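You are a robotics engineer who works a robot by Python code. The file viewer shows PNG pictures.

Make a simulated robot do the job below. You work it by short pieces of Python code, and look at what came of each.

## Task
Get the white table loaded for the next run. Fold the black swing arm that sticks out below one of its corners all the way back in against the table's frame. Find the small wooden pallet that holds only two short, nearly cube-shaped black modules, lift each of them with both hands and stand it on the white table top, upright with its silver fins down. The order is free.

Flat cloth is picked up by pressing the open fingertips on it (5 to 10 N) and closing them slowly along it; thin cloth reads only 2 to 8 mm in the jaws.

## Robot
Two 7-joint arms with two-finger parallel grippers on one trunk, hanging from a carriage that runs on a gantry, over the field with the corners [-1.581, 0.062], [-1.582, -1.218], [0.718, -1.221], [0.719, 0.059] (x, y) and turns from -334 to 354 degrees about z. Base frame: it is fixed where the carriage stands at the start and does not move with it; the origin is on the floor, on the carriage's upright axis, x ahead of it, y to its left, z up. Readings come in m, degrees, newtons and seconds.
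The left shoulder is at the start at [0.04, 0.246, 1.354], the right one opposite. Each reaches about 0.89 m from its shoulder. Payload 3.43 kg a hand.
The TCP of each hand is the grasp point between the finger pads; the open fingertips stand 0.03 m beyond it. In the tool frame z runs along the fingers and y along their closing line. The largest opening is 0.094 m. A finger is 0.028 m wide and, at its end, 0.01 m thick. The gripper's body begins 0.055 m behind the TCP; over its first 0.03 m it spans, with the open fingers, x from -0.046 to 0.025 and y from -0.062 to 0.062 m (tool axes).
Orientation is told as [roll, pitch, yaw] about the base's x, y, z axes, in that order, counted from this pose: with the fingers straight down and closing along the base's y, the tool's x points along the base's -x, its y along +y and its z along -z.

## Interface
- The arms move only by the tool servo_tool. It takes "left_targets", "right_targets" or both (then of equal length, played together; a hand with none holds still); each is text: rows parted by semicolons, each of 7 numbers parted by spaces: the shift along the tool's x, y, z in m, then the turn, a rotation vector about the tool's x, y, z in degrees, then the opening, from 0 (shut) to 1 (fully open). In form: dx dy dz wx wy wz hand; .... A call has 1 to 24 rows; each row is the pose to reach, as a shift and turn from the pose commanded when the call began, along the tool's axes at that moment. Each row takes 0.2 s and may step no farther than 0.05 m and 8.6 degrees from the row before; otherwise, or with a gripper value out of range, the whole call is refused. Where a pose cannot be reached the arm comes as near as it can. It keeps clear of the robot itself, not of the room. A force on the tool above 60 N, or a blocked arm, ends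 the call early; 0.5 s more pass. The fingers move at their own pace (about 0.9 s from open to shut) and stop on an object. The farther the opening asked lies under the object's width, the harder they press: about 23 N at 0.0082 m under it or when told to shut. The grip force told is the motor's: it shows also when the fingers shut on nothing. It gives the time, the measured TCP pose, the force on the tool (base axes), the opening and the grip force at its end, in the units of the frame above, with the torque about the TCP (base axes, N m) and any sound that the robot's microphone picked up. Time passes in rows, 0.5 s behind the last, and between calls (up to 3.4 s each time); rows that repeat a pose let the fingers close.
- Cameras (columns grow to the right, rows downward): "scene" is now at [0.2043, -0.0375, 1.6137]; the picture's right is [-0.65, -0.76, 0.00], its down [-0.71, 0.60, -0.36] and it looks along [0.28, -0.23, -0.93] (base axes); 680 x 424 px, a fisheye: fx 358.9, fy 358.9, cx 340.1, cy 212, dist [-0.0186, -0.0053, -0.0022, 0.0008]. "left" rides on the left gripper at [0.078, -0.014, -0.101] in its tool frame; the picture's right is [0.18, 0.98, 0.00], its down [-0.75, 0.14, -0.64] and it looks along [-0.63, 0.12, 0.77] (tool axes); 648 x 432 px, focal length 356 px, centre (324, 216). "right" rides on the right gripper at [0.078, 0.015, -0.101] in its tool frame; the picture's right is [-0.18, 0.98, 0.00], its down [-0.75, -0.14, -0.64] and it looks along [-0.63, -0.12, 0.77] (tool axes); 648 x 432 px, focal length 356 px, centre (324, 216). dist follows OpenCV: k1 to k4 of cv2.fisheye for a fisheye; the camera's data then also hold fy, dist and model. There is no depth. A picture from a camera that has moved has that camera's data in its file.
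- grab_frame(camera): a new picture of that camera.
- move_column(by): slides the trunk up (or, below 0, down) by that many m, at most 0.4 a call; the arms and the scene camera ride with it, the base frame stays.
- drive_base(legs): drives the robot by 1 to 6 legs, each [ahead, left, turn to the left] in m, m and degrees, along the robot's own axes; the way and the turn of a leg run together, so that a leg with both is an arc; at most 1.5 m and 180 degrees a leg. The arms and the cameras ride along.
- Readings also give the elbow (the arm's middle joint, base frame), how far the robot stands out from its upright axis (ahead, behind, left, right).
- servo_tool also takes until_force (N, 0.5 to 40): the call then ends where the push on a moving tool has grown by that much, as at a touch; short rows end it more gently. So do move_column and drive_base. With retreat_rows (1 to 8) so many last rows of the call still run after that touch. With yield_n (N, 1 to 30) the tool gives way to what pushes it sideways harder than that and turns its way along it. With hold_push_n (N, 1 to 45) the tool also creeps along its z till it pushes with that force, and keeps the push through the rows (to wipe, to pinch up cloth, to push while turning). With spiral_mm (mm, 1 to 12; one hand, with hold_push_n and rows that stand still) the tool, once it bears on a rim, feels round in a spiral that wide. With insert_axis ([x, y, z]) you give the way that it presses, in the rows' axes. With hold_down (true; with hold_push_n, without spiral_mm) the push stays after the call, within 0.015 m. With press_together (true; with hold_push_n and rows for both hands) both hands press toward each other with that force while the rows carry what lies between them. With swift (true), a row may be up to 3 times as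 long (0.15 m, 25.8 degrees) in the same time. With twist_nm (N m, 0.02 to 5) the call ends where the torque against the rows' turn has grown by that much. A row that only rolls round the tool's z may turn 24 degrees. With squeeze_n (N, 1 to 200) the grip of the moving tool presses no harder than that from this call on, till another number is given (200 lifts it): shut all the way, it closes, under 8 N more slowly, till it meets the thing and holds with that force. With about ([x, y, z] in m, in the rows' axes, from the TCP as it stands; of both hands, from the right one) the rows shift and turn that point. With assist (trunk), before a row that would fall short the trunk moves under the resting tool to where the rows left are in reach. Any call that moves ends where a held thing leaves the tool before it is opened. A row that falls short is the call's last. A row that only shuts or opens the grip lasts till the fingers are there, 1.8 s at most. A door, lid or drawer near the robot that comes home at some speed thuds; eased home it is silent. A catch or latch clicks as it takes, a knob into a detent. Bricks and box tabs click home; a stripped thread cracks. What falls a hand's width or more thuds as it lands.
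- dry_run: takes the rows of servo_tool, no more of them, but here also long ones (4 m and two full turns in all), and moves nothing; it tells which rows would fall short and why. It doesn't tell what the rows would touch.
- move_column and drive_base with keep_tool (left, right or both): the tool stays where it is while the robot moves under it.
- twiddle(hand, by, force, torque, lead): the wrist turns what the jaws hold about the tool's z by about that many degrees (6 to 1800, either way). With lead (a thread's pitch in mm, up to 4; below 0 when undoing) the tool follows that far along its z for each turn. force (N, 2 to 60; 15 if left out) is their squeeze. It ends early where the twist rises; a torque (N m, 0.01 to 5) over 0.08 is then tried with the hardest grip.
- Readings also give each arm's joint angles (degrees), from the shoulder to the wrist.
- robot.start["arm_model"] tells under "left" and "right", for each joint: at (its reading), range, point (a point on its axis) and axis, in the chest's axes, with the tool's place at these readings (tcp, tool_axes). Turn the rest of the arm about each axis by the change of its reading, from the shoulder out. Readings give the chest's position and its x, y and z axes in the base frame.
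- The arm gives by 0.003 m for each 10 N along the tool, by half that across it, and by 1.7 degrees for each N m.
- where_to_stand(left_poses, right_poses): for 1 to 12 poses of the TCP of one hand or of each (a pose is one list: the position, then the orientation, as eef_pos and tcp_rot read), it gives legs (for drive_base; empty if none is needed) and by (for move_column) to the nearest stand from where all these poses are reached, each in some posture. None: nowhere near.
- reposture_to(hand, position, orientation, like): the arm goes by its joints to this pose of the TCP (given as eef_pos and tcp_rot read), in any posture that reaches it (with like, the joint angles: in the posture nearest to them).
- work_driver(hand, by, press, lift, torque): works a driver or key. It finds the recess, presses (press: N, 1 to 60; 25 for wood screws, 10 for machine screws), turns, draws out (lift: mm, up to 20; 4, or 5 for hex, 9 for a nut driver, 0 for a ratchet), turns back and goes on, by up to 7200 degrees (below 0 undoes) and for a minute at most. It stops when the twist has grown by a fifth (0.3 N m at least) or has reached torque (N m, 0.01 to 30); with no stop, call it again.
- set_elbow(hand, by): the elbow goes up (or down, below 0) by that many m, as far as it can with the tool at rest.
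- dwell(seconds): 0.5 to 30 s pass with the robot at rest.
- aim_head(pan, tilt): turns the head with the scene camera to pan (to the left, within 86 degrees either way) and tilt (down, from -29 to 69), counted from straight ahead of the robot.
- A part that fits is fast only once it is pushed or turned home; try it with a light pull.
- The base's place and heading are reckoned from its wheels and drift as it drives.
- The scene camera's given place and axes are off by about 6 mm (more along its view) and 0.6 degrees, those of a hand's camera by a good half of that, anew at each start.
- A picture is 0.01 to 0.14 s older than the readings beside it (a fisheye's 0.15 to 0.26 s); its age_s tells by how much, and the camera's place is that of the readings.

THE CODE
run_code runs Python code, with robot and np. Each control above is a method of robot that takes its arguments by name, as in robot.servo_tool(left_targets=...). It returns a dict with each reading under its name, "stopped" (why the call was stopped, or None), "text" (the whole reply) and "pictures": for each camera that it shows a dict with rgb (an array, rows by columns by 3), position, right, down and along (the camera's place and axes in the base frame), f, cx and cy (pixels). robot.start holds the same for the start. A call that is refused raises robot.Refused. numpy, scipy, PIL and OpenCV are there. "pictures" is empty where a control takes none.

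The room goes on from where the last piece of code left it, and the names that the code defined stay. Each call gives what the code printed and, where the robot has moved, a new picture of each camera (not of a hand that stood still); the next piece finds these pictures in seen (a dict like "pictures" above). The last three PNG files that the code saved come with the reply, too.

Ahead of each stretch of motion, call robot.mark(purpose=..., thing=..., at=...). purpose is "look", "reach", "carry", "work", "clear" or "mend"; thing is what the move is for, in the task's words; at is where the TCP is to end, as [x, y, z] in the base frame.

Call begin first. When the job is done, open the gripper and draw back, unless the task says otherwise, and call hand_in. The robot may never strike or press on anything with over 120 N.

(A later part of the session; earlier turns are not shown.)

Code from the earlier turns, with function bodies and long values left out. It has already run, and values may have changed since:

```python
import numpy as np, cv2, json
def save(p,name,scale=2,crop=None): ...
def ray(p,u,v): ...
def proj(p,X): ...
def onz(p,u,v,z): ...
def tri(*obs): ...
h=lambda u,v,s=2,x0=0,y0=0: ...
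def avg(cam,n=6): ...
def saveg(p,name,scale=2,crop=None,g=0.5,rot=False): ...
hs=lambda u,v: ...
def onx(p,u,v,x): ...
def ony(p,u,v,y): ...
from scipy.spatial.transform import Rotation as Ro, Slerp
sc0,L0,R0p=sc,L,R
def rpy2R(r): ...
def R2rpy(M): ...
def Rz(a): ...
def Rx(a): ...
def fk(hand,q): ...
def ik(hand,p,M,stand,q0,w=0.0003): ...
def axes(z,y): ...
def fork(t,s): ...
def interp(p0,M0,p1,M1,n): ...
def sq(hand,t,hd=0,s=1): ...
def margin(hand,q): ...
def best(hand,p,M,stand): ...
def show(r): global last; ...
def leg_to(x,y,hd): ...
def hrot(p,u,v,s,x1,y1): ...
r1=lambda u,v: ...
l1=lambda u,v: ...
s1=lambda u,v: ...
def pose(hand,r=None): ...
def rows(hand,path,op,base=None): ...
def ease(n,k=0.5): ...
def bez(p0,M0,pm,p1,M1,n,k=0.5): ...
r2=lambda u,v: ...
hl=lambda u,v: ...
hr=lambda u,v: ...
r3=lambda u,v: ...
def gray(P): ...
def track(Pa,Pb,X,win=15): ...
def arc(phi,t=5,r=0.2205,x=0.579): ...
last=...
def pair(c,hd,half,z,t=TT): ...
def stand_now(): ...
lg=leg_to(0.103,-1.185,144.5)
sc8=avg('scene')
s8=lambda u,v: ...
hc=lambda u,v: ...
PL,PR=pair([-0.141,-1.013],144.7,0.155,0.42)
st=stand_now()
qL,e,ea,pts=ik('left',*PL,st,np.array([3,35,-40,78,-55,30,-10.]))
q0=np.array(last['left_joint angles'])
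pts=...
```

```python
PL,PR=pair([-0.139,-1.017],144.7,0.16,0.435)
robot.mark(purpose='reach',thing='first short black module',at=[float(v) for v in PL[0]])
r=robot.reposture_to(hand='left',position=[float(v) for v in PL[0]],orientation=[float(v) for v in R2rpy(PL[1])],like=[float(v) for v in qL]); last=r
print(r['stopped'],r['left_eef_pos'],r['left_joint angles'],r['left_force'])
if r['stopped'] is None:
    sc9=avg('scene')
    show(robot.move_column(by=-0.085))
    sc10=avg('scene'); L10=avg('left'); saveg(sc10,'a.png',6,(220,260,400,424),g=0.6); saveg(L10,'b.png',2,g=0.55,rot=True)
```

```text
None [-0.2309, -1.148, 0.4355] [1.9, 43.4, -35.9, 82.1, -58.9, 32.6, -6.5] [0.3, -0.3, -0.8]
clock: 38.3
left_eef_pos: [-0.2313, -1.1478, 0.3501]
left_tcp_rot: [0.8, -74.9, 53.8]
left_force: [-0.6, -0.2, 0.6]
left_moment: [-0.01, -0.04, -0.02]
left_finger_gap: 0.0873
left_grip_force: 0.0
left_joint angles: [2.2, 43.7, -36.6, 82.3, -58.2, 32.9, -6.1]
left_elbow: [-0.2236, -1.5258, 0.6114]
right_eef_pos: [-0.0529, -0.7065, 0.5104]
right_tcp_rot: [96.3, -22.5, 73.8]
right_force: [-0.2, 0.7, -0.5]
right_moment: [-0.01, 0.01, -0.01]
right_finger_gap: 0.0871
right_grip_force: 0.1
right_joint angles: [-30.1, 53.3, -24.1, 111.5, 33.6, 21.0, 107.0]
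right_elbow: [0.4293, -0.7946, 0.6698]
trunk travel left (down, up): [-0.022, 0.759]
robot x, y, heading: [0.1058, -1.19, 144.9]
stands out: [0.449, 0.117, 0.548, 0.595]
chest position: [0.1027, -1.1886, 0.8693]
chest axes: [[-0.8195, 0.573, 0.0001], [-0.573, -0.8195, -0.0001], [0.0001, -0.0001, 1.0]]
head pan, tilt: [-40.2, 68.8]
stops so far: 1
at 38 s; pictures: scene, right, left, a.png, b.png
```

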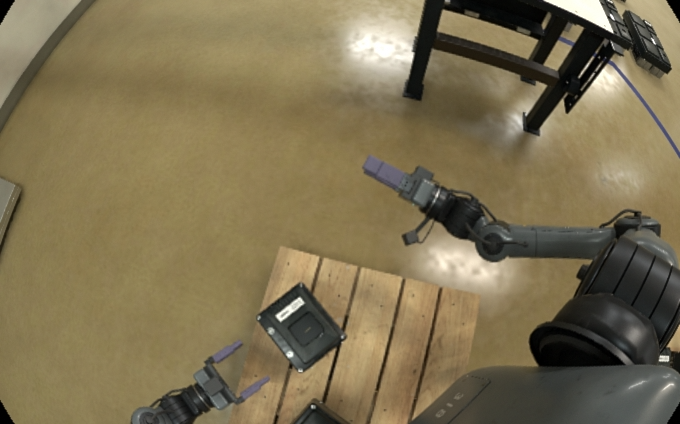

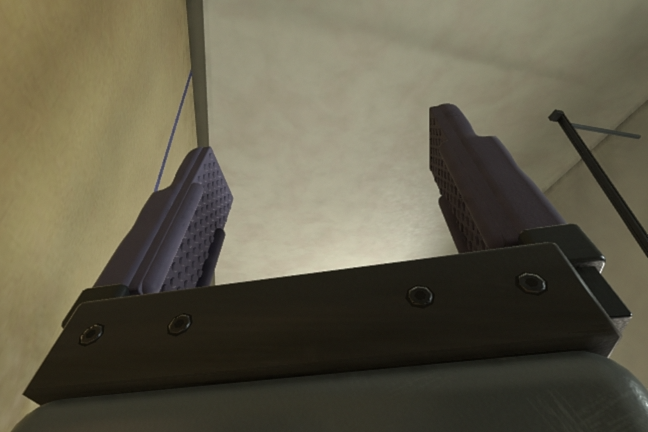

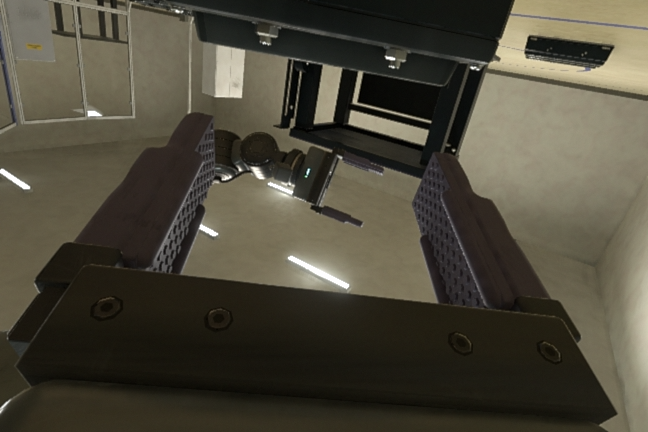

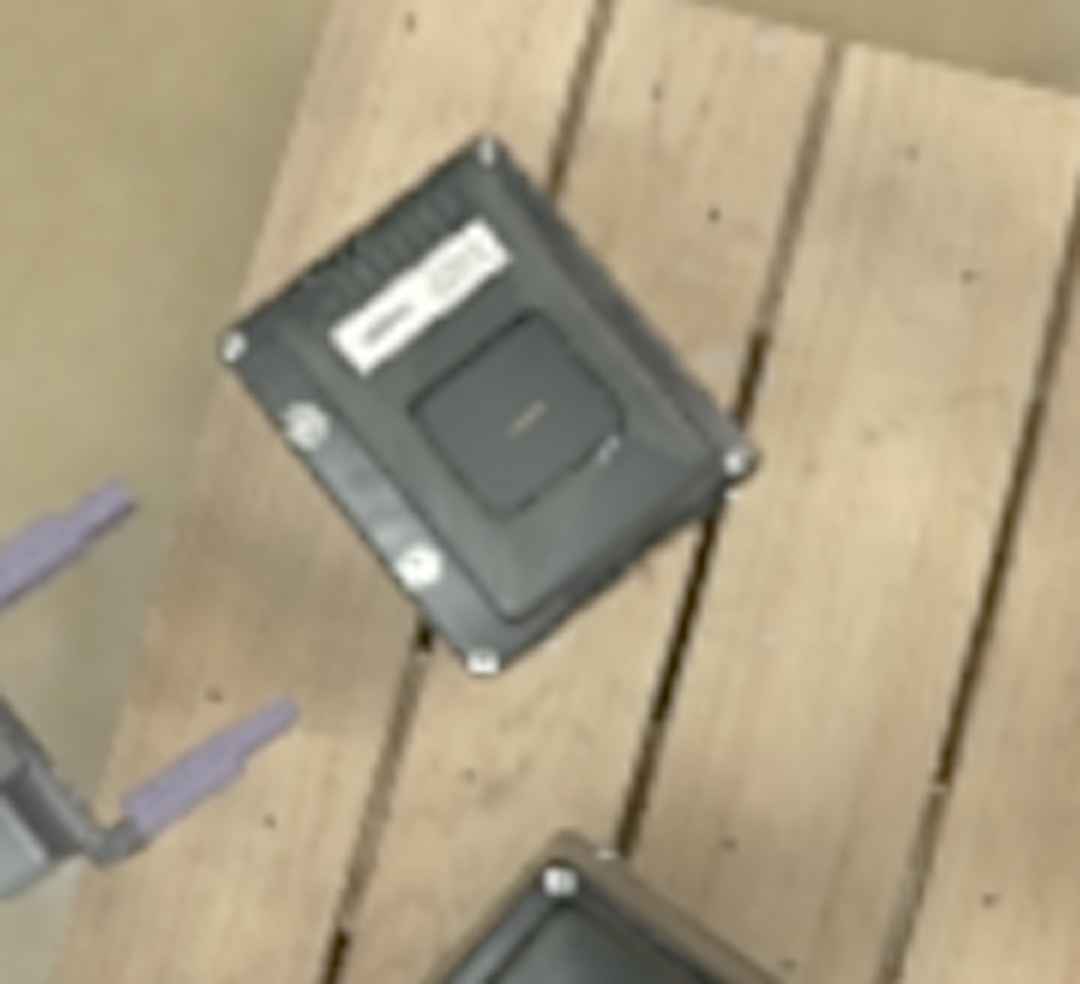

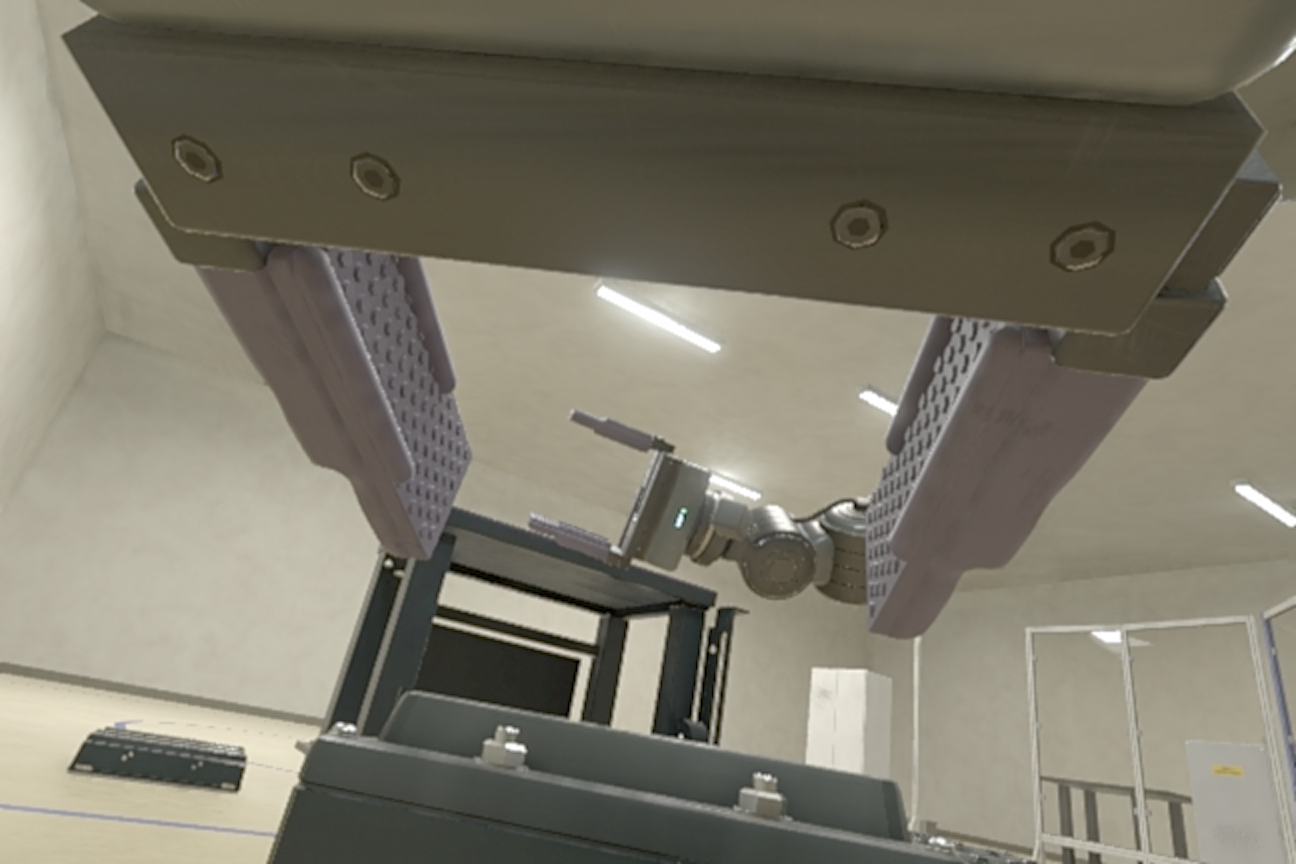

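```python
s10=lambda u,v:(sc10,*h(u,v,6,220,260)); l10=lambda u,v:hrot(L10,u,v,2,648,432)
print('D',tri(s10(232,346),l10(345,727)),'C',tri(s10(483,660),l10(928,825)))
print('studs',tri(s10(306,424),l10(506,735)),tri(s10(418,565),l10(763,782)))
def rect(P):
    A,B,C,D=P; c=np.mean(P,0); u=(A-B+D-C)/2; v=(D-A+C-B)/2
    return c,np.degrees(np.arctan2(u[1],u[0])),np.degrees(np.arctan2(v[1],v[0]))%360-90,np.linalg.norm(u),np.linalg.norm(v)
print(rect([onz(*s10(*uv),0.29) for uv in [(487,150),(736,461),(483,660),(232,346)]]))
print(rect([onz(*s10(*uv),0.283) for uv in [(490,128),(765,465),(484,682),(214,345)]]))
C=Rz(144.5)
def onplane(p,u,v,X0,n):
    o,d=ray(p,u,v); return o+d*((np.array(X0)-o)@n)/(d@n)
c1=rect([onz(*s10(*uv),0.29) for uv in [(487,150),(736,461),(483,660),(232,346)]])[0]
for uv in [(300,783),(318,738),(700,850),(272,860)]:
    X=onplane(*l10(*uv),c1+C@[0,0.0655,0],C[:,1]); print(uv,C.T@(X-c1*[1,1,0]))
# fingertip check of the head camera
p,M=pose('left')
for s in (1,-1): print((proj(sc10,p+M@[0,s*0.0485,0.03])-[220,260]+.5)*6)
for n,uv in [('blk a',(637,937)),('blk b',(588,730)),('fin',(592,950)),('fin b',(552,765))]:
    X=onplane(*hc(*uv),c1-C@[0,0.0655,0],C[:,1]); print(n,C.T@(X-c1*[1,1,0]))
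```

```text
D (array([-0.2431, -1.031 ,  0.2946]), [0.0, 0.0]) C (array([-0.1153, -1.1198,  0.2989]), [0.0012, 0.0012])
studs (array([-0.205 , -1.0516,  0.3003]), [0.0002, 0.0002]) (array([-0.1478, -1.092 ,  0.3012]), [0.0002, 0.0002])
(array([-0.1427, -1.0247,  0.29  ]), np.float64(144.19839831108635), np.float64(144.32607971143165), np.float64(0.15712393802321029), np.float64(0.12708511920995277))
(array([-0.1422, -1.0245,  0.283 ]), np.float64(144.46624491661422), np.float64(144.38246453616756), np.float64(0.1716930312490383), np.float64(0.140661689008438))
(300, 783) [0.0841 0.0655 0.2797]
(318, 738) [0.0834 0.0655 0.2908]
(700, 850) [-0.0209  0.0655  0.2836]
(272, 860) [0.0845 0.0655 0.2619]
[127.7697 490.8169]
[288.0012 699.3321]
blk a [ 0.0842 -0.0655  0.2225]
blk b [-0.0814 -0.0655  0.2176]
fin [ 0.078  -0.0655  0.1543]
fin b [-0.0737 -0.0655  0.1533]
at 38 s; pictures: none, as the robot has not moved
```

```python
c1=np.array([-0.1425,-1.0245]); hd1=144.4
PL,PR=pair(c1,hd1,0.113,0.25); ML,MR=pair(c1,hd1,0.15,0.255)[0],pair(c1,hd1,0.24,0.27)[1]
n=16
p,M=pose('right'); pr=bez(p,M,MR[0],*PR,n)
p,M=pose('left'); pl=bez(p,M,ML[0],*PL,n)
def tips(P): return np.array([P[0]+P[1]@v for v in ([.014,.055,.03],[.014,-.055,.03],[-.014,.055,.03],[-.014,-.055,.03],[.105,0,-.10])])
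C=Rz(hd1)
for P in pr[8:]:
    t=(tips(P)-np.r_[c1,0])@C; print(np.abs(t[:,1]).min().round(3),t[:,2].min().round(3))
OP=0.0872/0.094
a=dict(left_targets=rows('left',pl,OP),right_targets=rows('right',pr,OP))
d=robot.dry_run(**a); print(d['text'])
if d['text'].strip()=='every row is in reach':
    robot.mark(purpose='reach',thing='first short black module',at=[float(v) for v in PR[0]])
    show(robot.servo_tool(**a))
    sc11=avg('scene');L11=avg('left');R11=avg('right')
    saveg(sc11,'a.png',5,(180,230,440,424),g=0.6); saveg(L11,'b.png',2,g=0.55,rot=True); saveg(R11,'c.png',2,g=0.55,rot=True)
```

```text
0.16 0.204
0.147 0.189
0.134 0.179
0.121 0.172
0.108 0.17
0.097 0.17
0.088 0.172
0.08 0.174
every row is in reach
clock: 42.4
left_eef_pos: [-0.2087, -1.1177, 0.2498]
left_tcp_rot: [-0.5, -75.3, 55.1]
left_force: [0.0, 0.5, 1.0]
left_moment: [0.03, -0.01, -0.03]
left_finger_gap: 0.0873
left_grip_force: 0.0
left_joint angles: [14.7, 29.4, -53.7, 51.2, -57.1, 41.7, -19.9]
left_elbow: [-0.2332, -1.4296, 0.5745]
right_eef_pos: [-0.0789, -0.9324, 0.2502]
right_tcp_rot: [0.7, -74.9, -126.3]
right_force: [0.5, -0.4, -0.2]
right_moment: [0.0, 0.01, 0.02]
right_finger_gap: 0.0871
right_grip_force: 0.1
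right_joint angles: [29.7, 36.8, -101.8, 64.6, 6.1, 48.4, 29.1]
right_elbow: [0.1993, -0.739, 0.6157]
left joints allow a turn about the tool's z of: [240.0, -210.0]
right joints allow a turn about the tool's z of: [210.0, -240.0]
trunk travel left (down, up): [-0.022, 0.759]
robot x, y, heading: [0.1058, -1.19, 144.9]
stands out: [0.37, 0.094, 0.469, 0.499]
chest position: [0.1026, -1.1888, 0.8693]
chest axes: [[-0.8195, 0.573, 0.0001], [-0.573, -0.8195, 0.0001], [0.0001, 0.0, 1.0]]
head pan, tilt: [-40.2, 68.8]
stops so far: 1
at 42 s; pictures: scene, right, left, a.png, b.png, c.png
```

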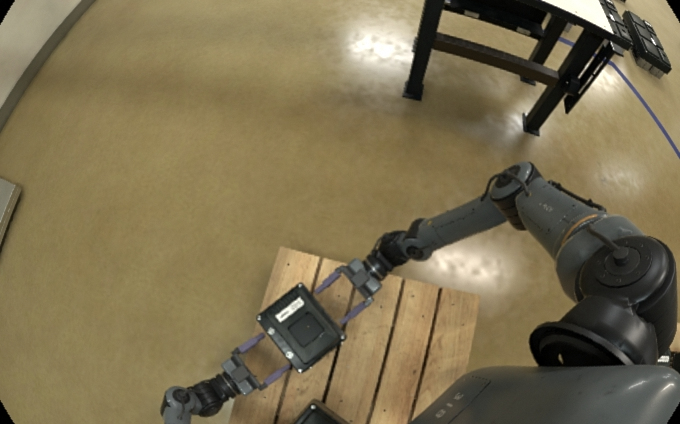

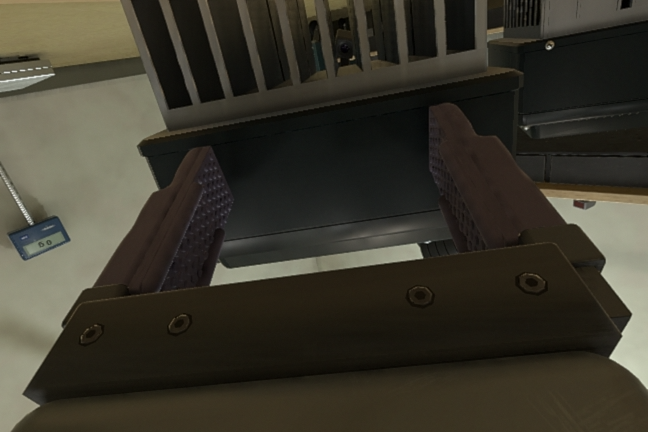

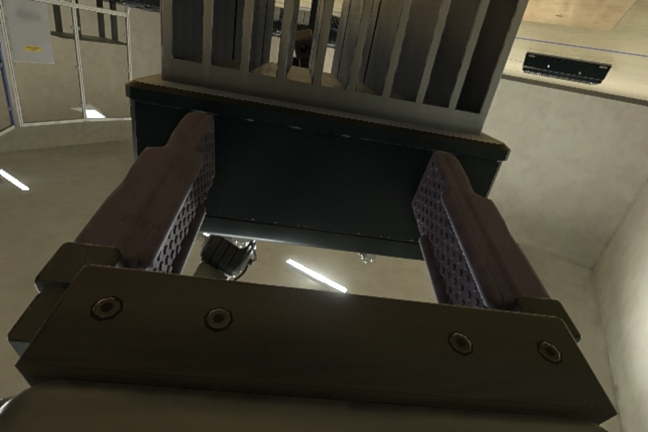

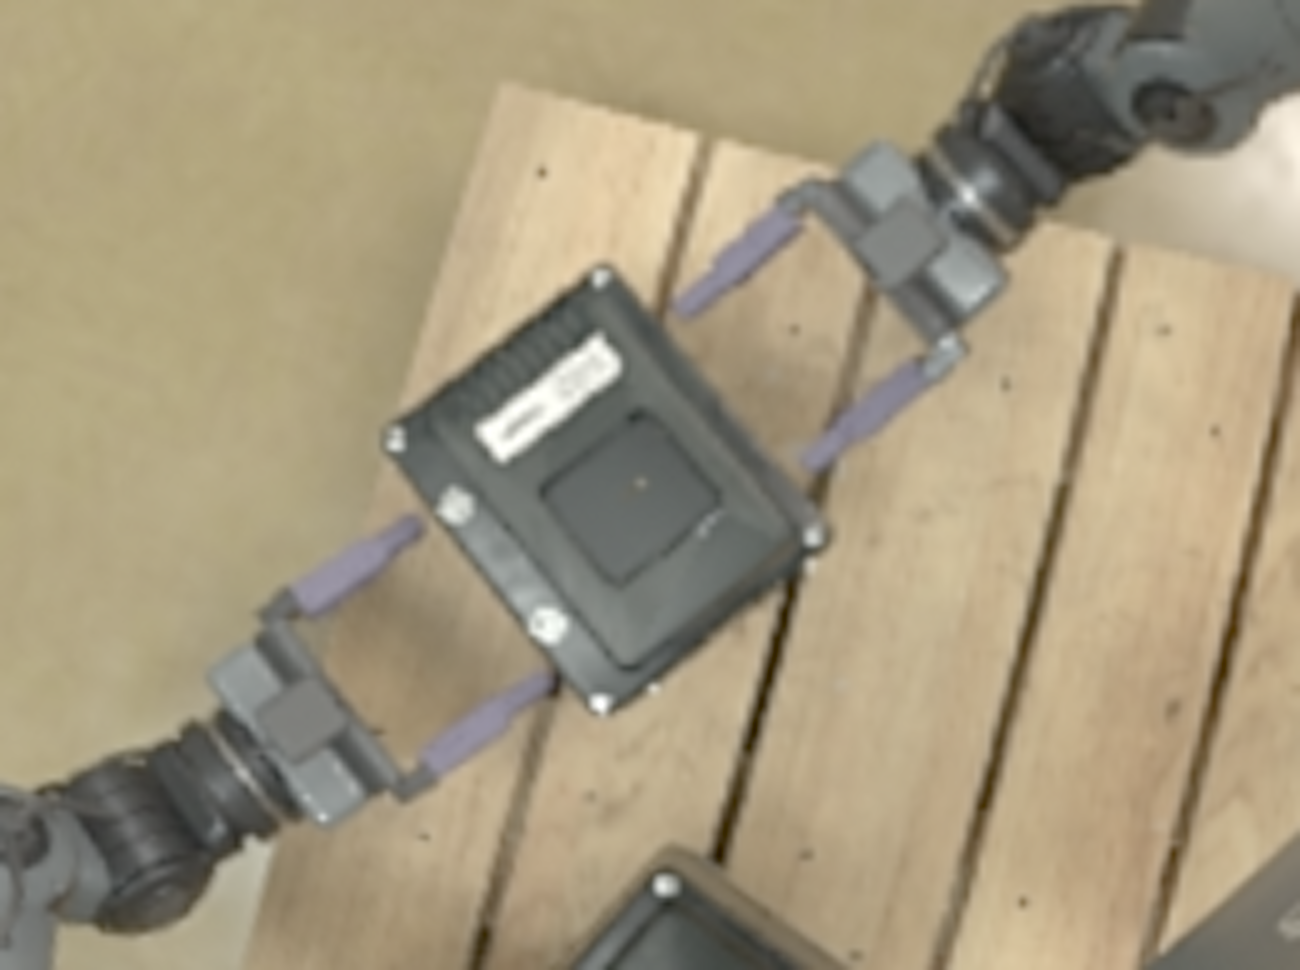

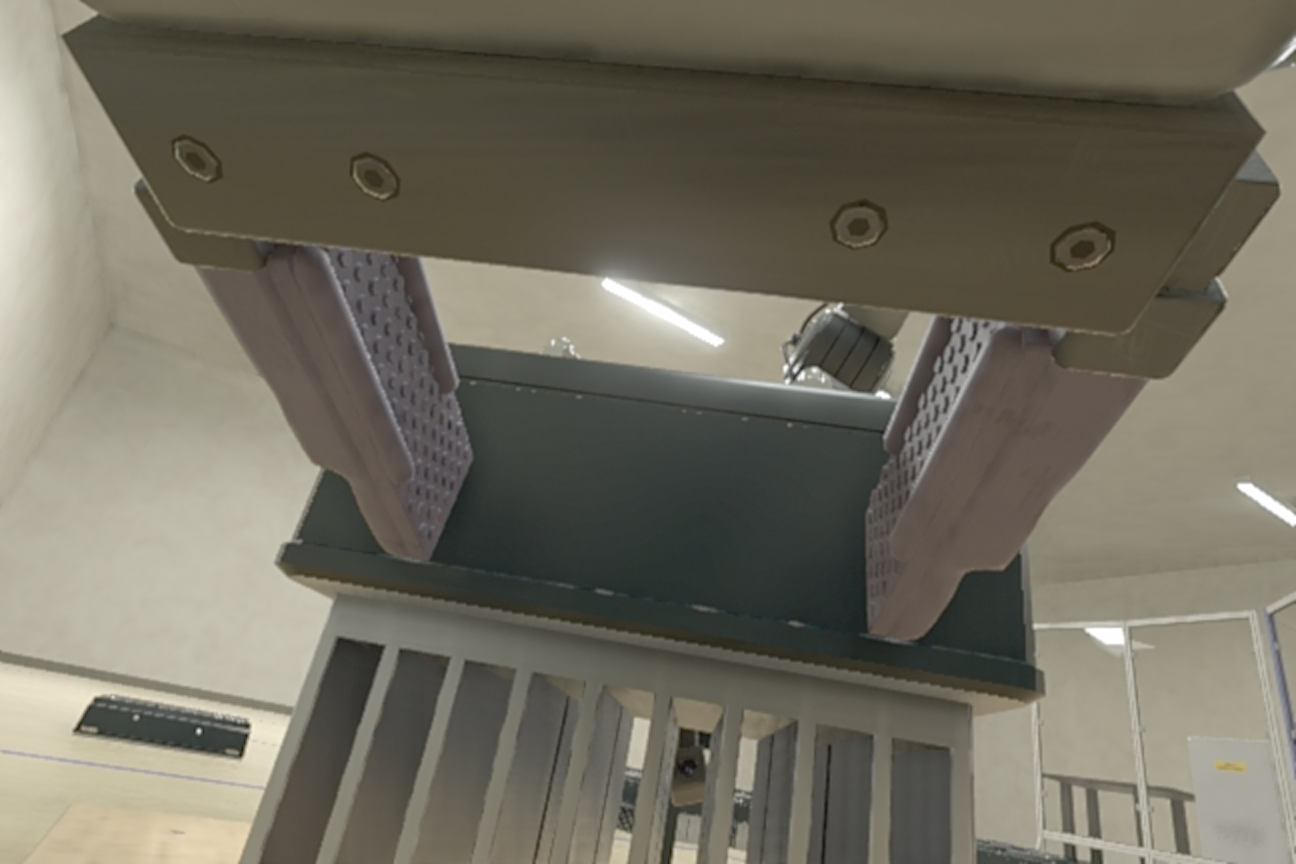

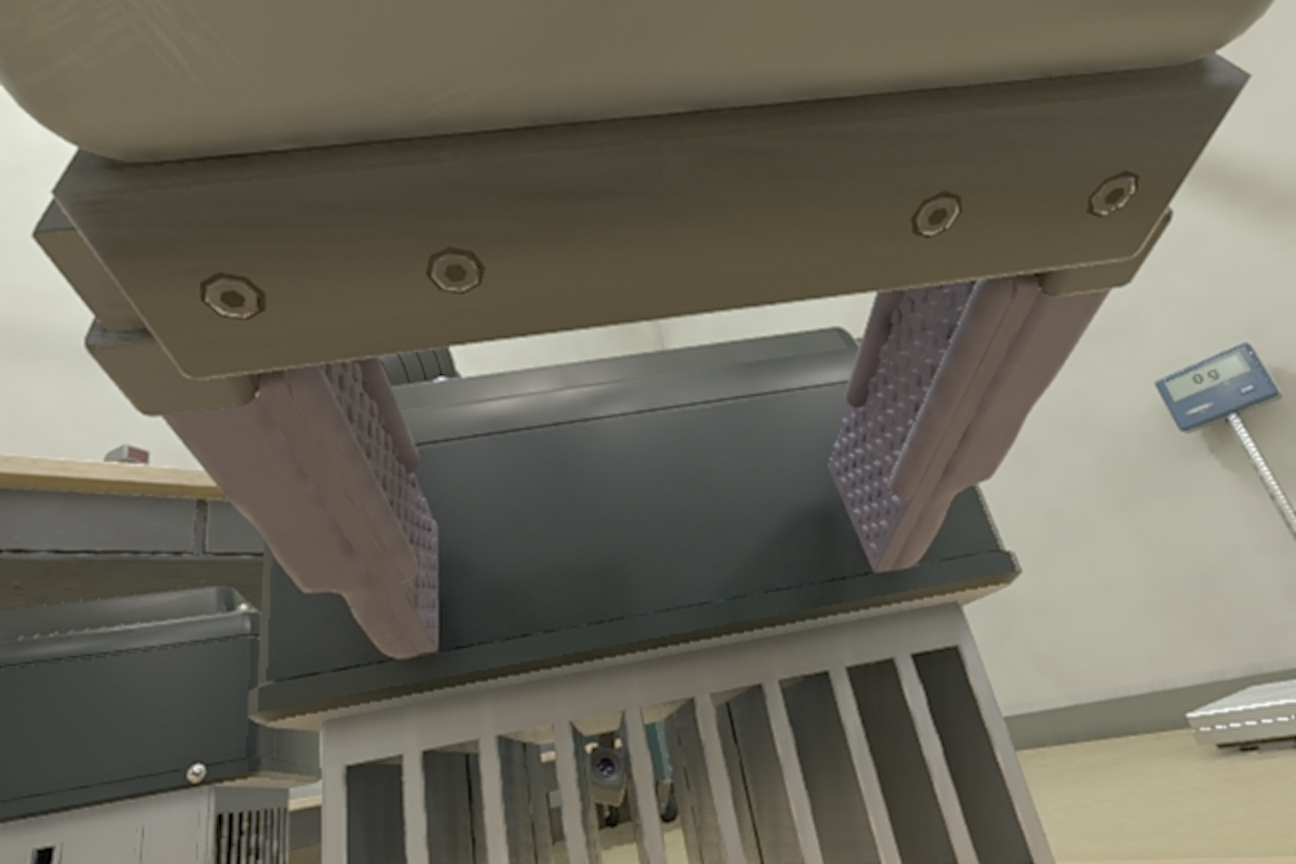

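```python
def brief(r):
    global last
    last=r
    print('stopped:',r['stopped'],'| heard:',r.get('heard'))
    for k in ('left','right'): print('  ',k,r[k+'_eef_pos'],'F',r[k+'_force'],'M',r[k+'_moment'],'gap',r[k+'_finger_gap'])
    print('   span',np.linalg.norm(np.array(r['left_eef_pos'])-r['right_eef_pos']).round(4),'base',r['robot x, y, heading'],'chest z',r['chest position'][2])
def about_mid():
    pl,_=pose('left'); pr,M=pose('right'); return [float(v) for v in M.T@((pl-pr)/2)]
QL,QR=pair(c1,hd1,0.093,0.25)
robot.mark(purpose='reach',thing='first short black module',at=[float(v) for v in pair(c1,hd1,0.099,0.25)[1][0]])
brief(robot.servo_tool(left_targets=rows('left',interp(*PL,*QL,5),OP,PL),right_targets=rows('right',interp(*PR,*QR,5),OP,PR),until_force=7))
still='; '.join(['0 0 0 0 0 0 %.5f'%OP]*6)
show(robot.servo_tool(left_targets=still,right_targets=still,hold_push_n=38,press_together=True,about=about_mid()))
```

```text
stopped: stopped in row 4 (right hand): the force on the tool changed by as much as was asked; the commanded pose now lies on the row's line, as far along as the tool got | heard: None
   left [-0.2043, -1.1108, 0.2499] F [0.4, -0.2, -0.2] M [-0.01, 0.01, -0.07] gap 0.0873
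   right [-0.0828, -0.9384, 0.2498] F [0.4, 1.5, 0.4] M [-0.04, 0.02, 0.03] gap 0.0871
   span 0.2109 base [0.1058, -1.19, 144.9] chest z 0.8696
clock: 45.2
left_eef_pos: [-0.2043, -1.1105, 0.25]
left_tcp_rot: [-1.0, -75.1, 55.4]
left_force: [-20.8, -32.0, 6.1]
left_mean force: [-14.72, -23.01, 4.91]
left_moment: [0.36, -0.18, -0.28]
left_finger_gap: 0.0873
left_grip_force: 0.0
left_joint angles: [14.4, 29.0, -53.2, 52.1, -56.7, 40.1, -19.1]
left_elbow: [-0.2293, -1.4318, 0.576]
right_eef_pos: [-0.0828, -0.9385, 0.2498]
right_tcp_rot: [0.7, -74.8, -126.4]
right_force: [23.9, 30.7, 7.3]
right_mean force: [16.07, 21.22, 5.7]
right_moment: [-0.4, 0.26, 0.24]
right_finger_gap: 0.0866
right_grip_force: 0.0
right_joint angles: [30.8, 36.0, -104.2, 64.6, 8.9, 47.5, 31.4]
right_elbow: [0.1968, -0.738, 0.6152]
left joints allow a turn about the tool's z of: [240.0, -210.0]
right joints allow a turn about the tool's z of: [210.0, -240.0]
trunk travel left (down, up): [-0.023, 0.758]
robot x, y, heading: [0.1058, -1.19, 144.9]
stands out: [0.37, 0.094, 0.467, 0.496]
chest position: [0.1029, -1.189, 0.8697]
chest axes: [[-0.8195, 0.573, -0.0002], [-0.573, -0.8195, 0.0001], [-0.0001, 0.0002, 1.0]]
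head pan, tilt: [-40.2, 68.8]
stops so far: 1
at 45 s; pictures: scene, right, left
```

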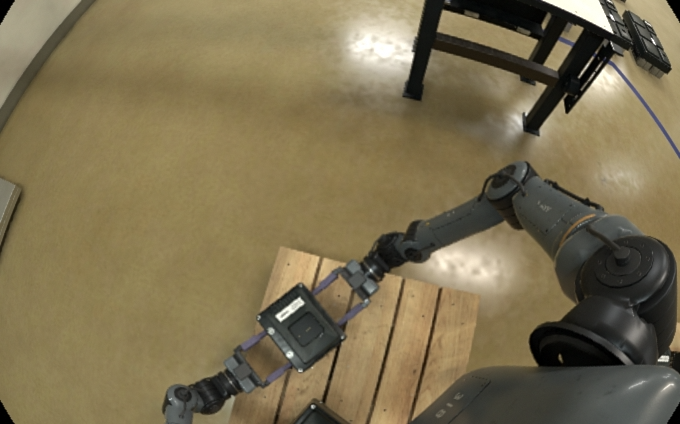

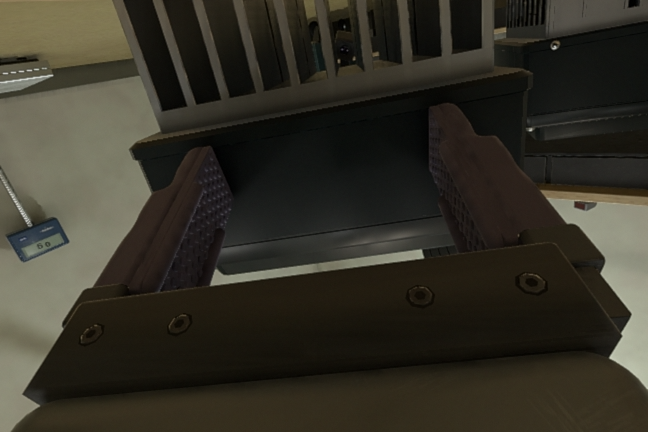

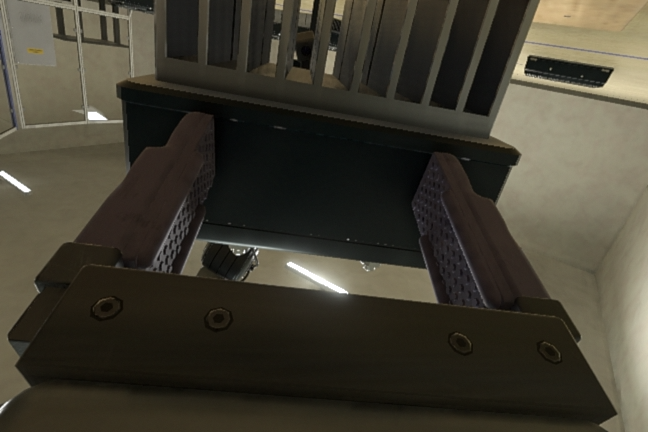

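```python
Lh,Rh=seen['left'],seen['right']
def shift_rows(hand,d,n,k=0.6):
    p,M=pose(hand); return rows(hand,[(p+np.array(d)*s,M) for s in ease(n,k)],OP)
robot.mark(purpose='carry',thing='first short black module',at=[0.13,0.23,0.737])
brief(robot.servo_tool(left_targets=shift_rows('left',[0,0,0.035],5),right_targets=shift_rows('right',[0,0,0.035],5),hold_push_n=38,press_together=True,about=about_mid()))
def slip():
    out=[]
    for c,P0,pts in (('left',Lh,SP['left']),('right',Rh,SP['right'])):
        P=robot.grab_frame(camera=c)['pictures'][c]; a=gray(P0).astype(np.float32); b=gray(P).astype(np.float32)
        for u,v in pts:
            ga=np.diff(a[v-25:v+25,u-4:u+5].mean(1)); gb=np.diff(b[v-45:v+25,u-4:u+5].mean(1))
            out.append(int(np.argmin(gb)-20-np.argmin(ga)))
    return out
SP=dict(left=[(200,92),(450,138)],right=[(200,130),(450,85)])
print(slip())
```

```text
stopped: None | heard: None
   left [-0.2031, -1.11, 0.2804] F [-21.0, -32.0, -9.0] M [-0.04, 0.05, -0.38] gap 0.0873
   right [-0.0814, -0.9376, 0.2792] F [21.7, 31.8, -9.7] M [0.05, -0.07, 0.29] gap 0.0866
   span 0.211 base [0.1058, -1.19, 144.9] chest z 0.8705
[0, 0, 0, 0]
at 47 s; pictures: scene, right, left
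```

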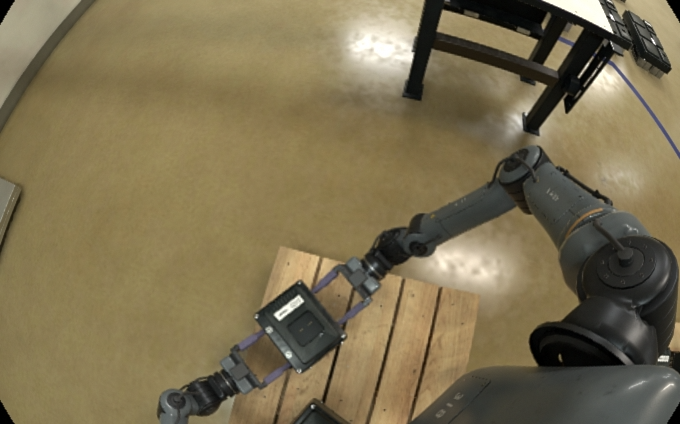

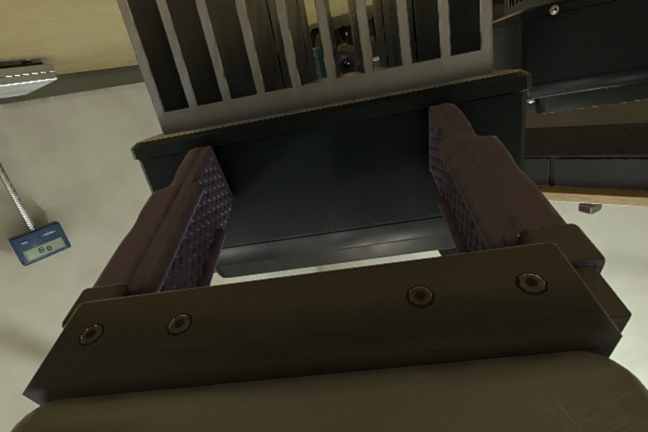

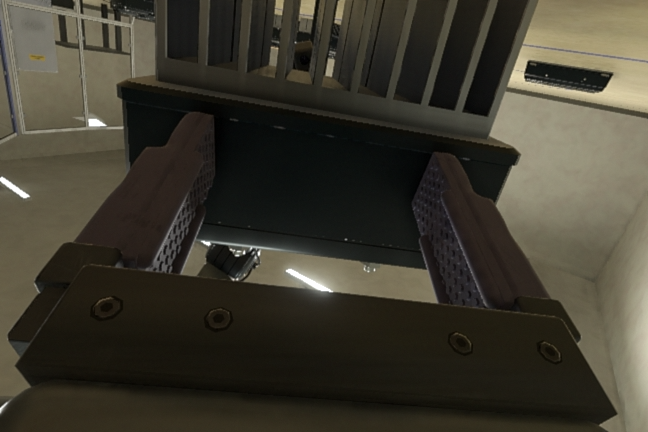

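```python
robot.mark(purpose='carry',thing='first short black module',at=[0.13,0.22,0.737])
def squeeze_ok():
    d=np.array(last['left_eef_pos'])-last['right_eef_pos']; d/=np.linalg.norm(d)
    return last['stopped'] is None and np.array(last['left_force'])@d>25
brief(robot.move_column(by=0.4))
if squeeze_ok(): brief(robot.move_column(by=0.12))
s=slip(); print(s)
if squeeze_ok() and max(map(abs,s))<8:
    lg=leg_to(0.43,0.035,180); print(lg)
    brief(robot.drive_base(legs=[lg])); print(slip())
    sc12=avg('scene'); saveg(sc12,'a.png',2,g=0.9)
```

```text
stopped: None | heard: None
   left [-0.2017, -1.1105, 0.6785] F [-22.0, -32.4, -8.5] M [-0.04, 0.04, -0.36] gap 0.0873
   right [-0.0818, -0.9378, 0.6763] F [22.6, 33.0, -9.7] M [0.06, -0.1, 0.3] gap 0.0866
   span 0.2103 base [0.1058, -1.19, 144.9] chest z 1.2695
stopped: None | heard: None
   left [-0.2025, -1.1096, 0.7979] F [-21.8, -32.4, -8.4] M [-0.07, 0.0, -0.36] gap 0.0873
   right [-0.0819, -0.9391, 0.7978] F [21.6, 32.0, -9.1] M [0.13, -0.09, 0.34] gap 0.0866
   span 0.2088 base [0.1058, -1.19, 144.9] chest z 1.3883
[0, 0, 0, 0]
[0.06122709443417519, -1.2857513528354985, 35.099999999999994]
stopped: None | heard: None
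   left [0.1243, -0.0645, 0.7987] F [1.1, -38.5, -8.8] M [-0.08, -0.01, -0.35] gap 0.0873
   right [0.1199, 0.1467, 0.7976] F [-1.5, 38.4, -10.2] M [0.16, -0.04, 0.35] gap 0.0866
   span 0.2112 base [0.4194, 0.0544, -178.5] chest z 1.3895
[0, 0, 0, 0]
at 87 s; pictures: scene, right, left, a.png
```

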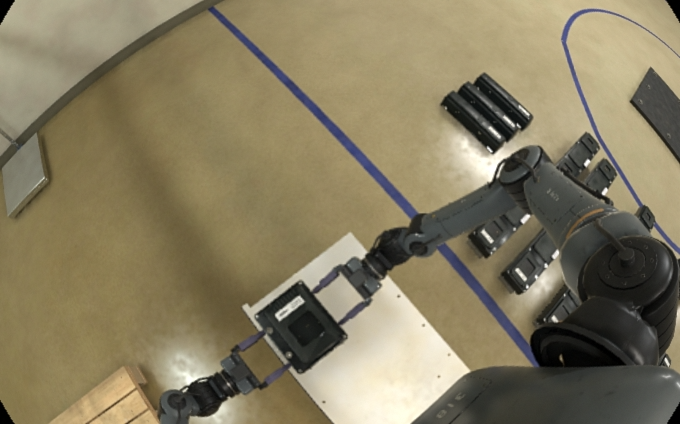

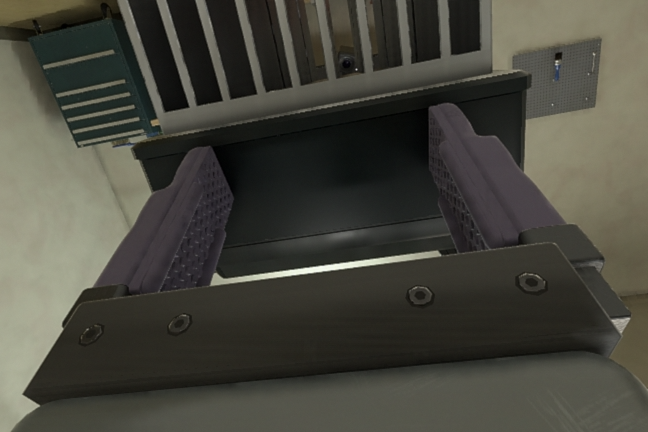

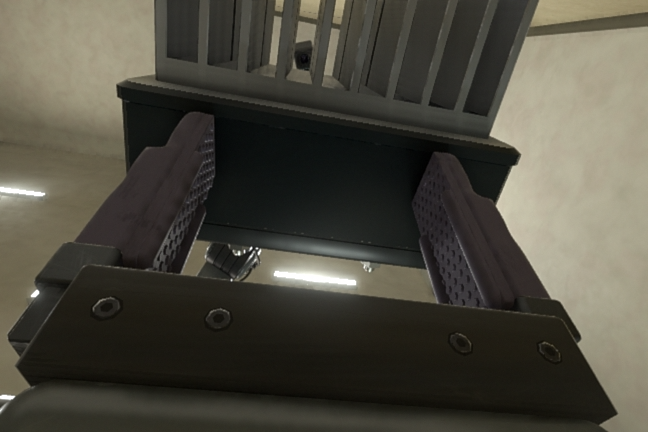

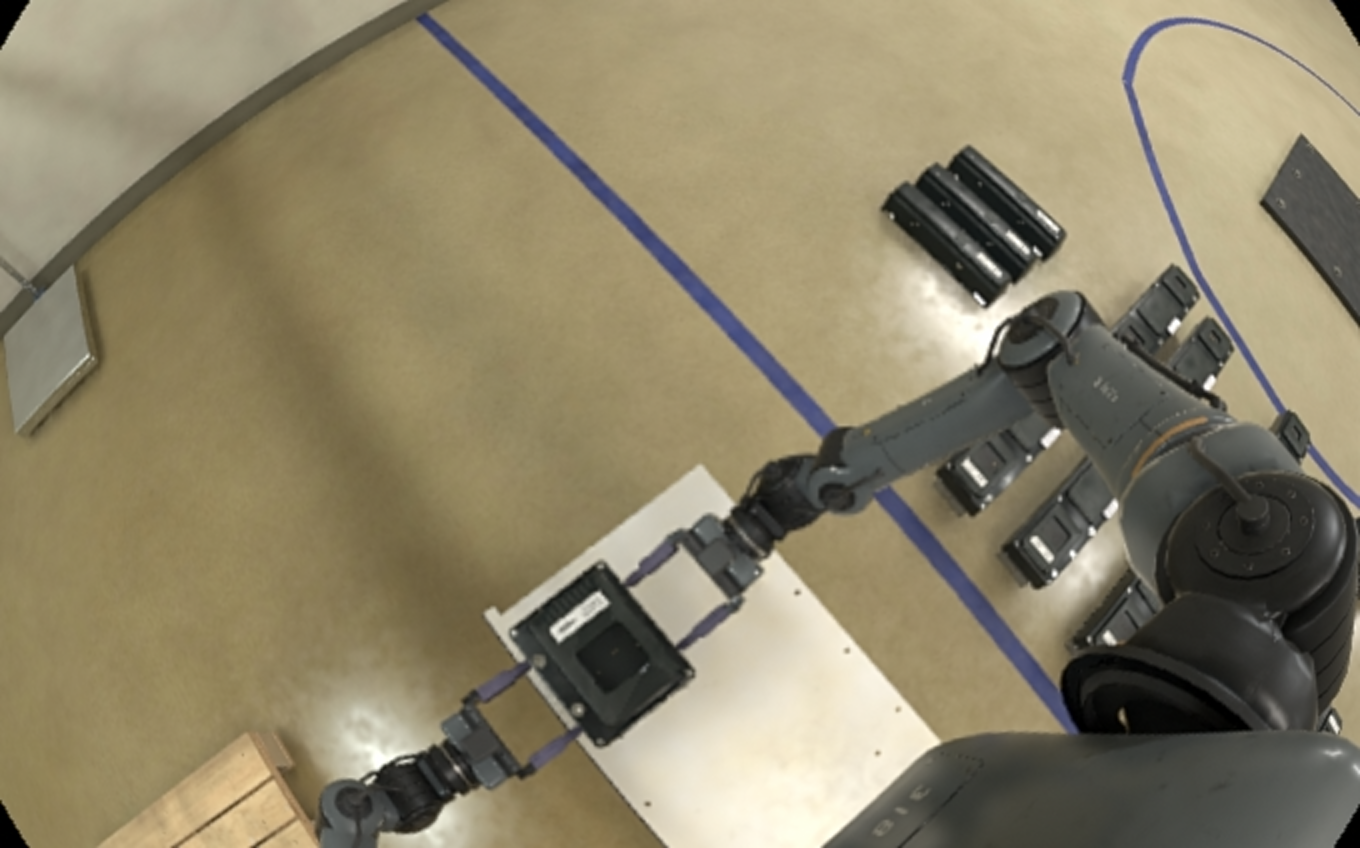

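```python
for uv in [(700,464),(484,612),(660,847),(503,612),(938,738)]: print(onz(sc12,*h(*uv),0.63))
def mid(): return (pose('left')[0]+pose('right')[0])/2
def carry_rows(ds):
    return {k+'_targets':rows(k,[(pose(k)[0]+d,pose(k)[1]) for d in ds],OP) for k in ('left','right')}
d=np.array([0.135,0.115,0.748])-mid(); print(d)
ds=[b[0] for b in bez([0,0,0],np.eye(3),d*[0.9,0.9,0.3],d,np.eye(3),8,0.7)]
a=carry_rows(ds); dr=robot.dry_run(**carry_rows(ds+[d+[0,0,-0.02]])); print(dr['text'])
if dr['text'].strip()=='every row is in reach':
    robot.mark(purpose='carry',thing='first short black module',at=[0.133,0.22,0.736])
    brief(robot.servo_tool(**a,hold_push_n=36,press_together=True,about=about_mid()))
    print(last['left_joint angles'],last['right_joint angles'],slip())
```

```text
[-0.0286  0.3189  0.63  ]
[-0.047  -0.0688  0.63  ]
[ 0.3745 -0.0782  0.63  ]
[-0.0301 -0.0455  0.63  ]
[0.5158 0.3218 0.63  ]
[ 0.0129  0.0739 -0.0501]
every row is in reach
stopped: None | heard: None
   left [0.137, 0.0098, 0.7494] F [1.7, -33.7, -8.4] M [-0.1, 0.01, -0.29] gap 0.0873
   right [0.1335, 0.2208, 0.7477] F [-0.6, 34.7, -10.4] M [0.18, -0.05, 0.31] gap 0.0866
   span 0.211 base [0.4194, 0.0544, -178.5] chest z 1.3896
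[12.5, 21.8, -53.5, 51.5, -51.2, 33.4, -17.4] [27.8, 39.1, -103.2, 58.0, 8.7, 55.4, 29.2] [0, 0, 0, 0]
at 89 s; pictures: scene, right, left
```

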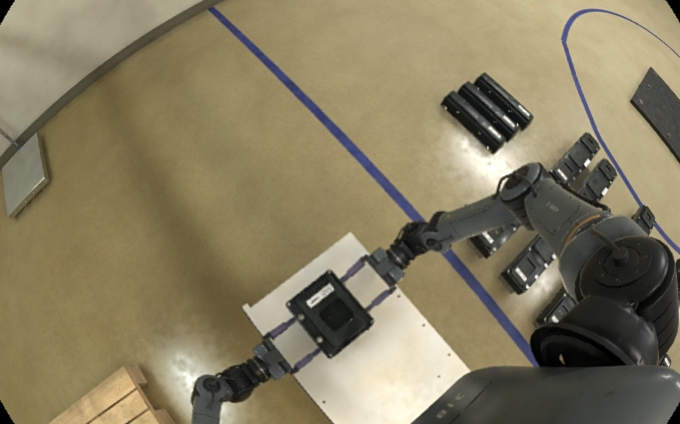

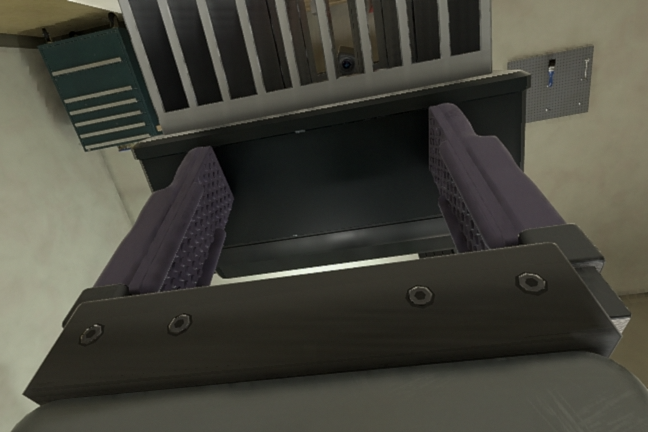

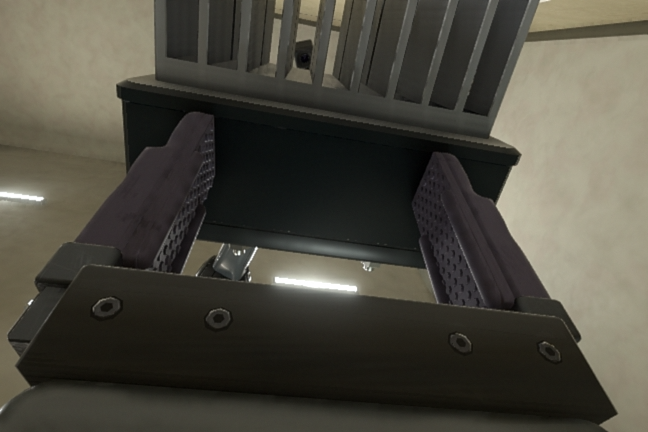

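```python
brief(robot.move_column(by=-0.028,until_force=9))
```

```text
stopped: the force on the tool changed by as much as was asked; the commanded pose is now the measured one | heard: None
   left [0.1362, 0.009, 0.7381] F [-0.5, -2.8, 1.0] M [0.05, -0.08, -0.1] gap 0.0869
   right [0.1299, 0.2199, 0.7364] F [-0.7, 0.8, 0.6] M [-0.05, 0.0, 0.03] gap 0.0866
   span 0.211 base [0.4194, 0.0545, -178.5] chest z 1.3759
at 91 s; pictures: scene, right, left
```

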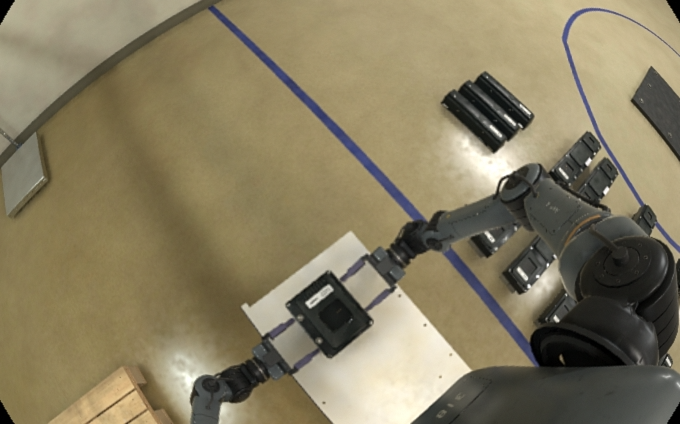

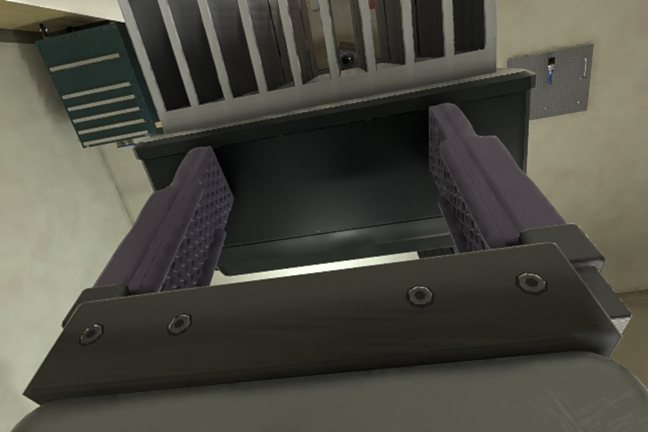

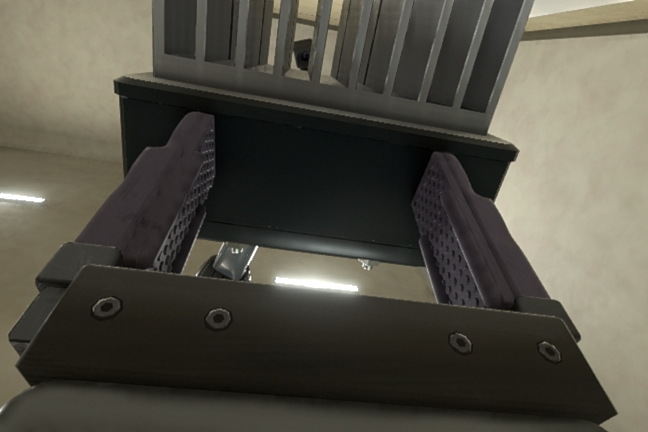

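```python
k=onz(*s10(558,880),0.292); e0=onz(*s10(560,850),0.288); e1=onz(*s10(440,982),0.288); e2=onz(*s10(755,982),0.288)
print(k,np.degrees(np.arctan2(*(e1-e0)[1::-1]))%360,np.degrees(np.arctan2(*(e2-e0)[1::-1]))%360-90)
hd2=245.; c2=(k+Rz(hd2)@[0.0785,0.0635,0])[:2]; print(c2)
m=mid(); hdn=181.5
PL,PR=pair(m,hdn,0.16,0.905); ML,MR=pair(m,hdn,0.175,0.74)
pl=bez(*pose('left'),ML[0],*PL,9); pr=bez(*pose('right'),MR[0],*PR,9)
a=dict(left_targets=rows('left',pl,OP),right_targets=rows('right',pr,OP)); dr=robot.dry_run(**a); print(dr['text'])
def leg_to(x,y,hd):
    x0,y0,h0=last['robot x, y, heading']; dh=(hd-h0+180)%360-180; th=np.radians(dh)
    d=(Rz(h0).T@[x-x0,y-y0,0])[:2]
    if abs(th)>1e-4:
        a,b=np.sin(th)/th,(1-np.cos(th))/th; d=np.linalg.solve([[a,-b],[b,a]],d)
    return [float(d[0]),float(d[1]),float(dh)]
if dr['text'].strip()=='every row is in reach':
    robot.mark(purpose='clear',thing='first short black module',at=[float(v) for v in PR[0]])
    brief(robot.servo_tool(**a)); print(last['left_joint angles'],last['right_joint angles'])
    sc13=avg('scene',3); saveg(sc13,'b.png',1,g=0.9)
    if last['stopped'] is None and min(last['left_eef_pos'][2],last['right_eef_pos'][2])>0.895:
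        b=c2-(Rz(hd2)@[0.29,-0.065,0])[:2]; lg=leg_to(*b,hd2); print(b,lg)
        robot.mark(purpose='reach',thing='second short black module',at=[float(v) for v in pair(c2,hd2,0.105,0.25)[1][0]])
        brief(robot.drive_base(legs=[lg]))
        sc14=avg('scene'); saveg(sc14,'a.png',6,(220,260,400,424),g=0.6)
```

```text
[-0.065  -1.1987  0.292 ] 245.68448431698755 248.8697821785879
[-0.0406 -1.2967]
every row is in reach
stopped: None | heard: None
   left [0.1376, -0.0438, 0.9058] F [-0.1, -0.4, -0.4] M [0.03, 0.0, 0.01] gap 0.0869
   right [0.1297, 0.2752, 0.9042] F [0.0, -0.7, -0.1] M [0.01, 0.02, -0.02] gap 0.0869
   span 0.3191 base [0.4194, 0.0544, -178.5] chest z 1.376
[-3.7, 42.4, -33.2, 98.7, -52.7, 22.1, 4.7] [45.3, 67.8, -109.4, 96.6, 0.2, 48.9, 28.3]
[ 0.1409 -1.0613] [0.8895038152263551, 0.8217707182696993, 63.5]
stopped: None | heard: None
   left [0.1204, -1.3651, 0.9056] F [0.3, -0.2, 0.7] M [0.0, -0.03, -0.02] gap 0.0869
   right [-0.1728, -1.2359, 0.9052] F [-1.1, 0.3, 0.3] M [-0.01, 0.01, 0.0] gap 0.0869
   span 0.3204 base [0.1492, -1.0668, -113.5] chest z 1.3763
at 100 s; pictures: scene, right, left, b.png, a.png
```

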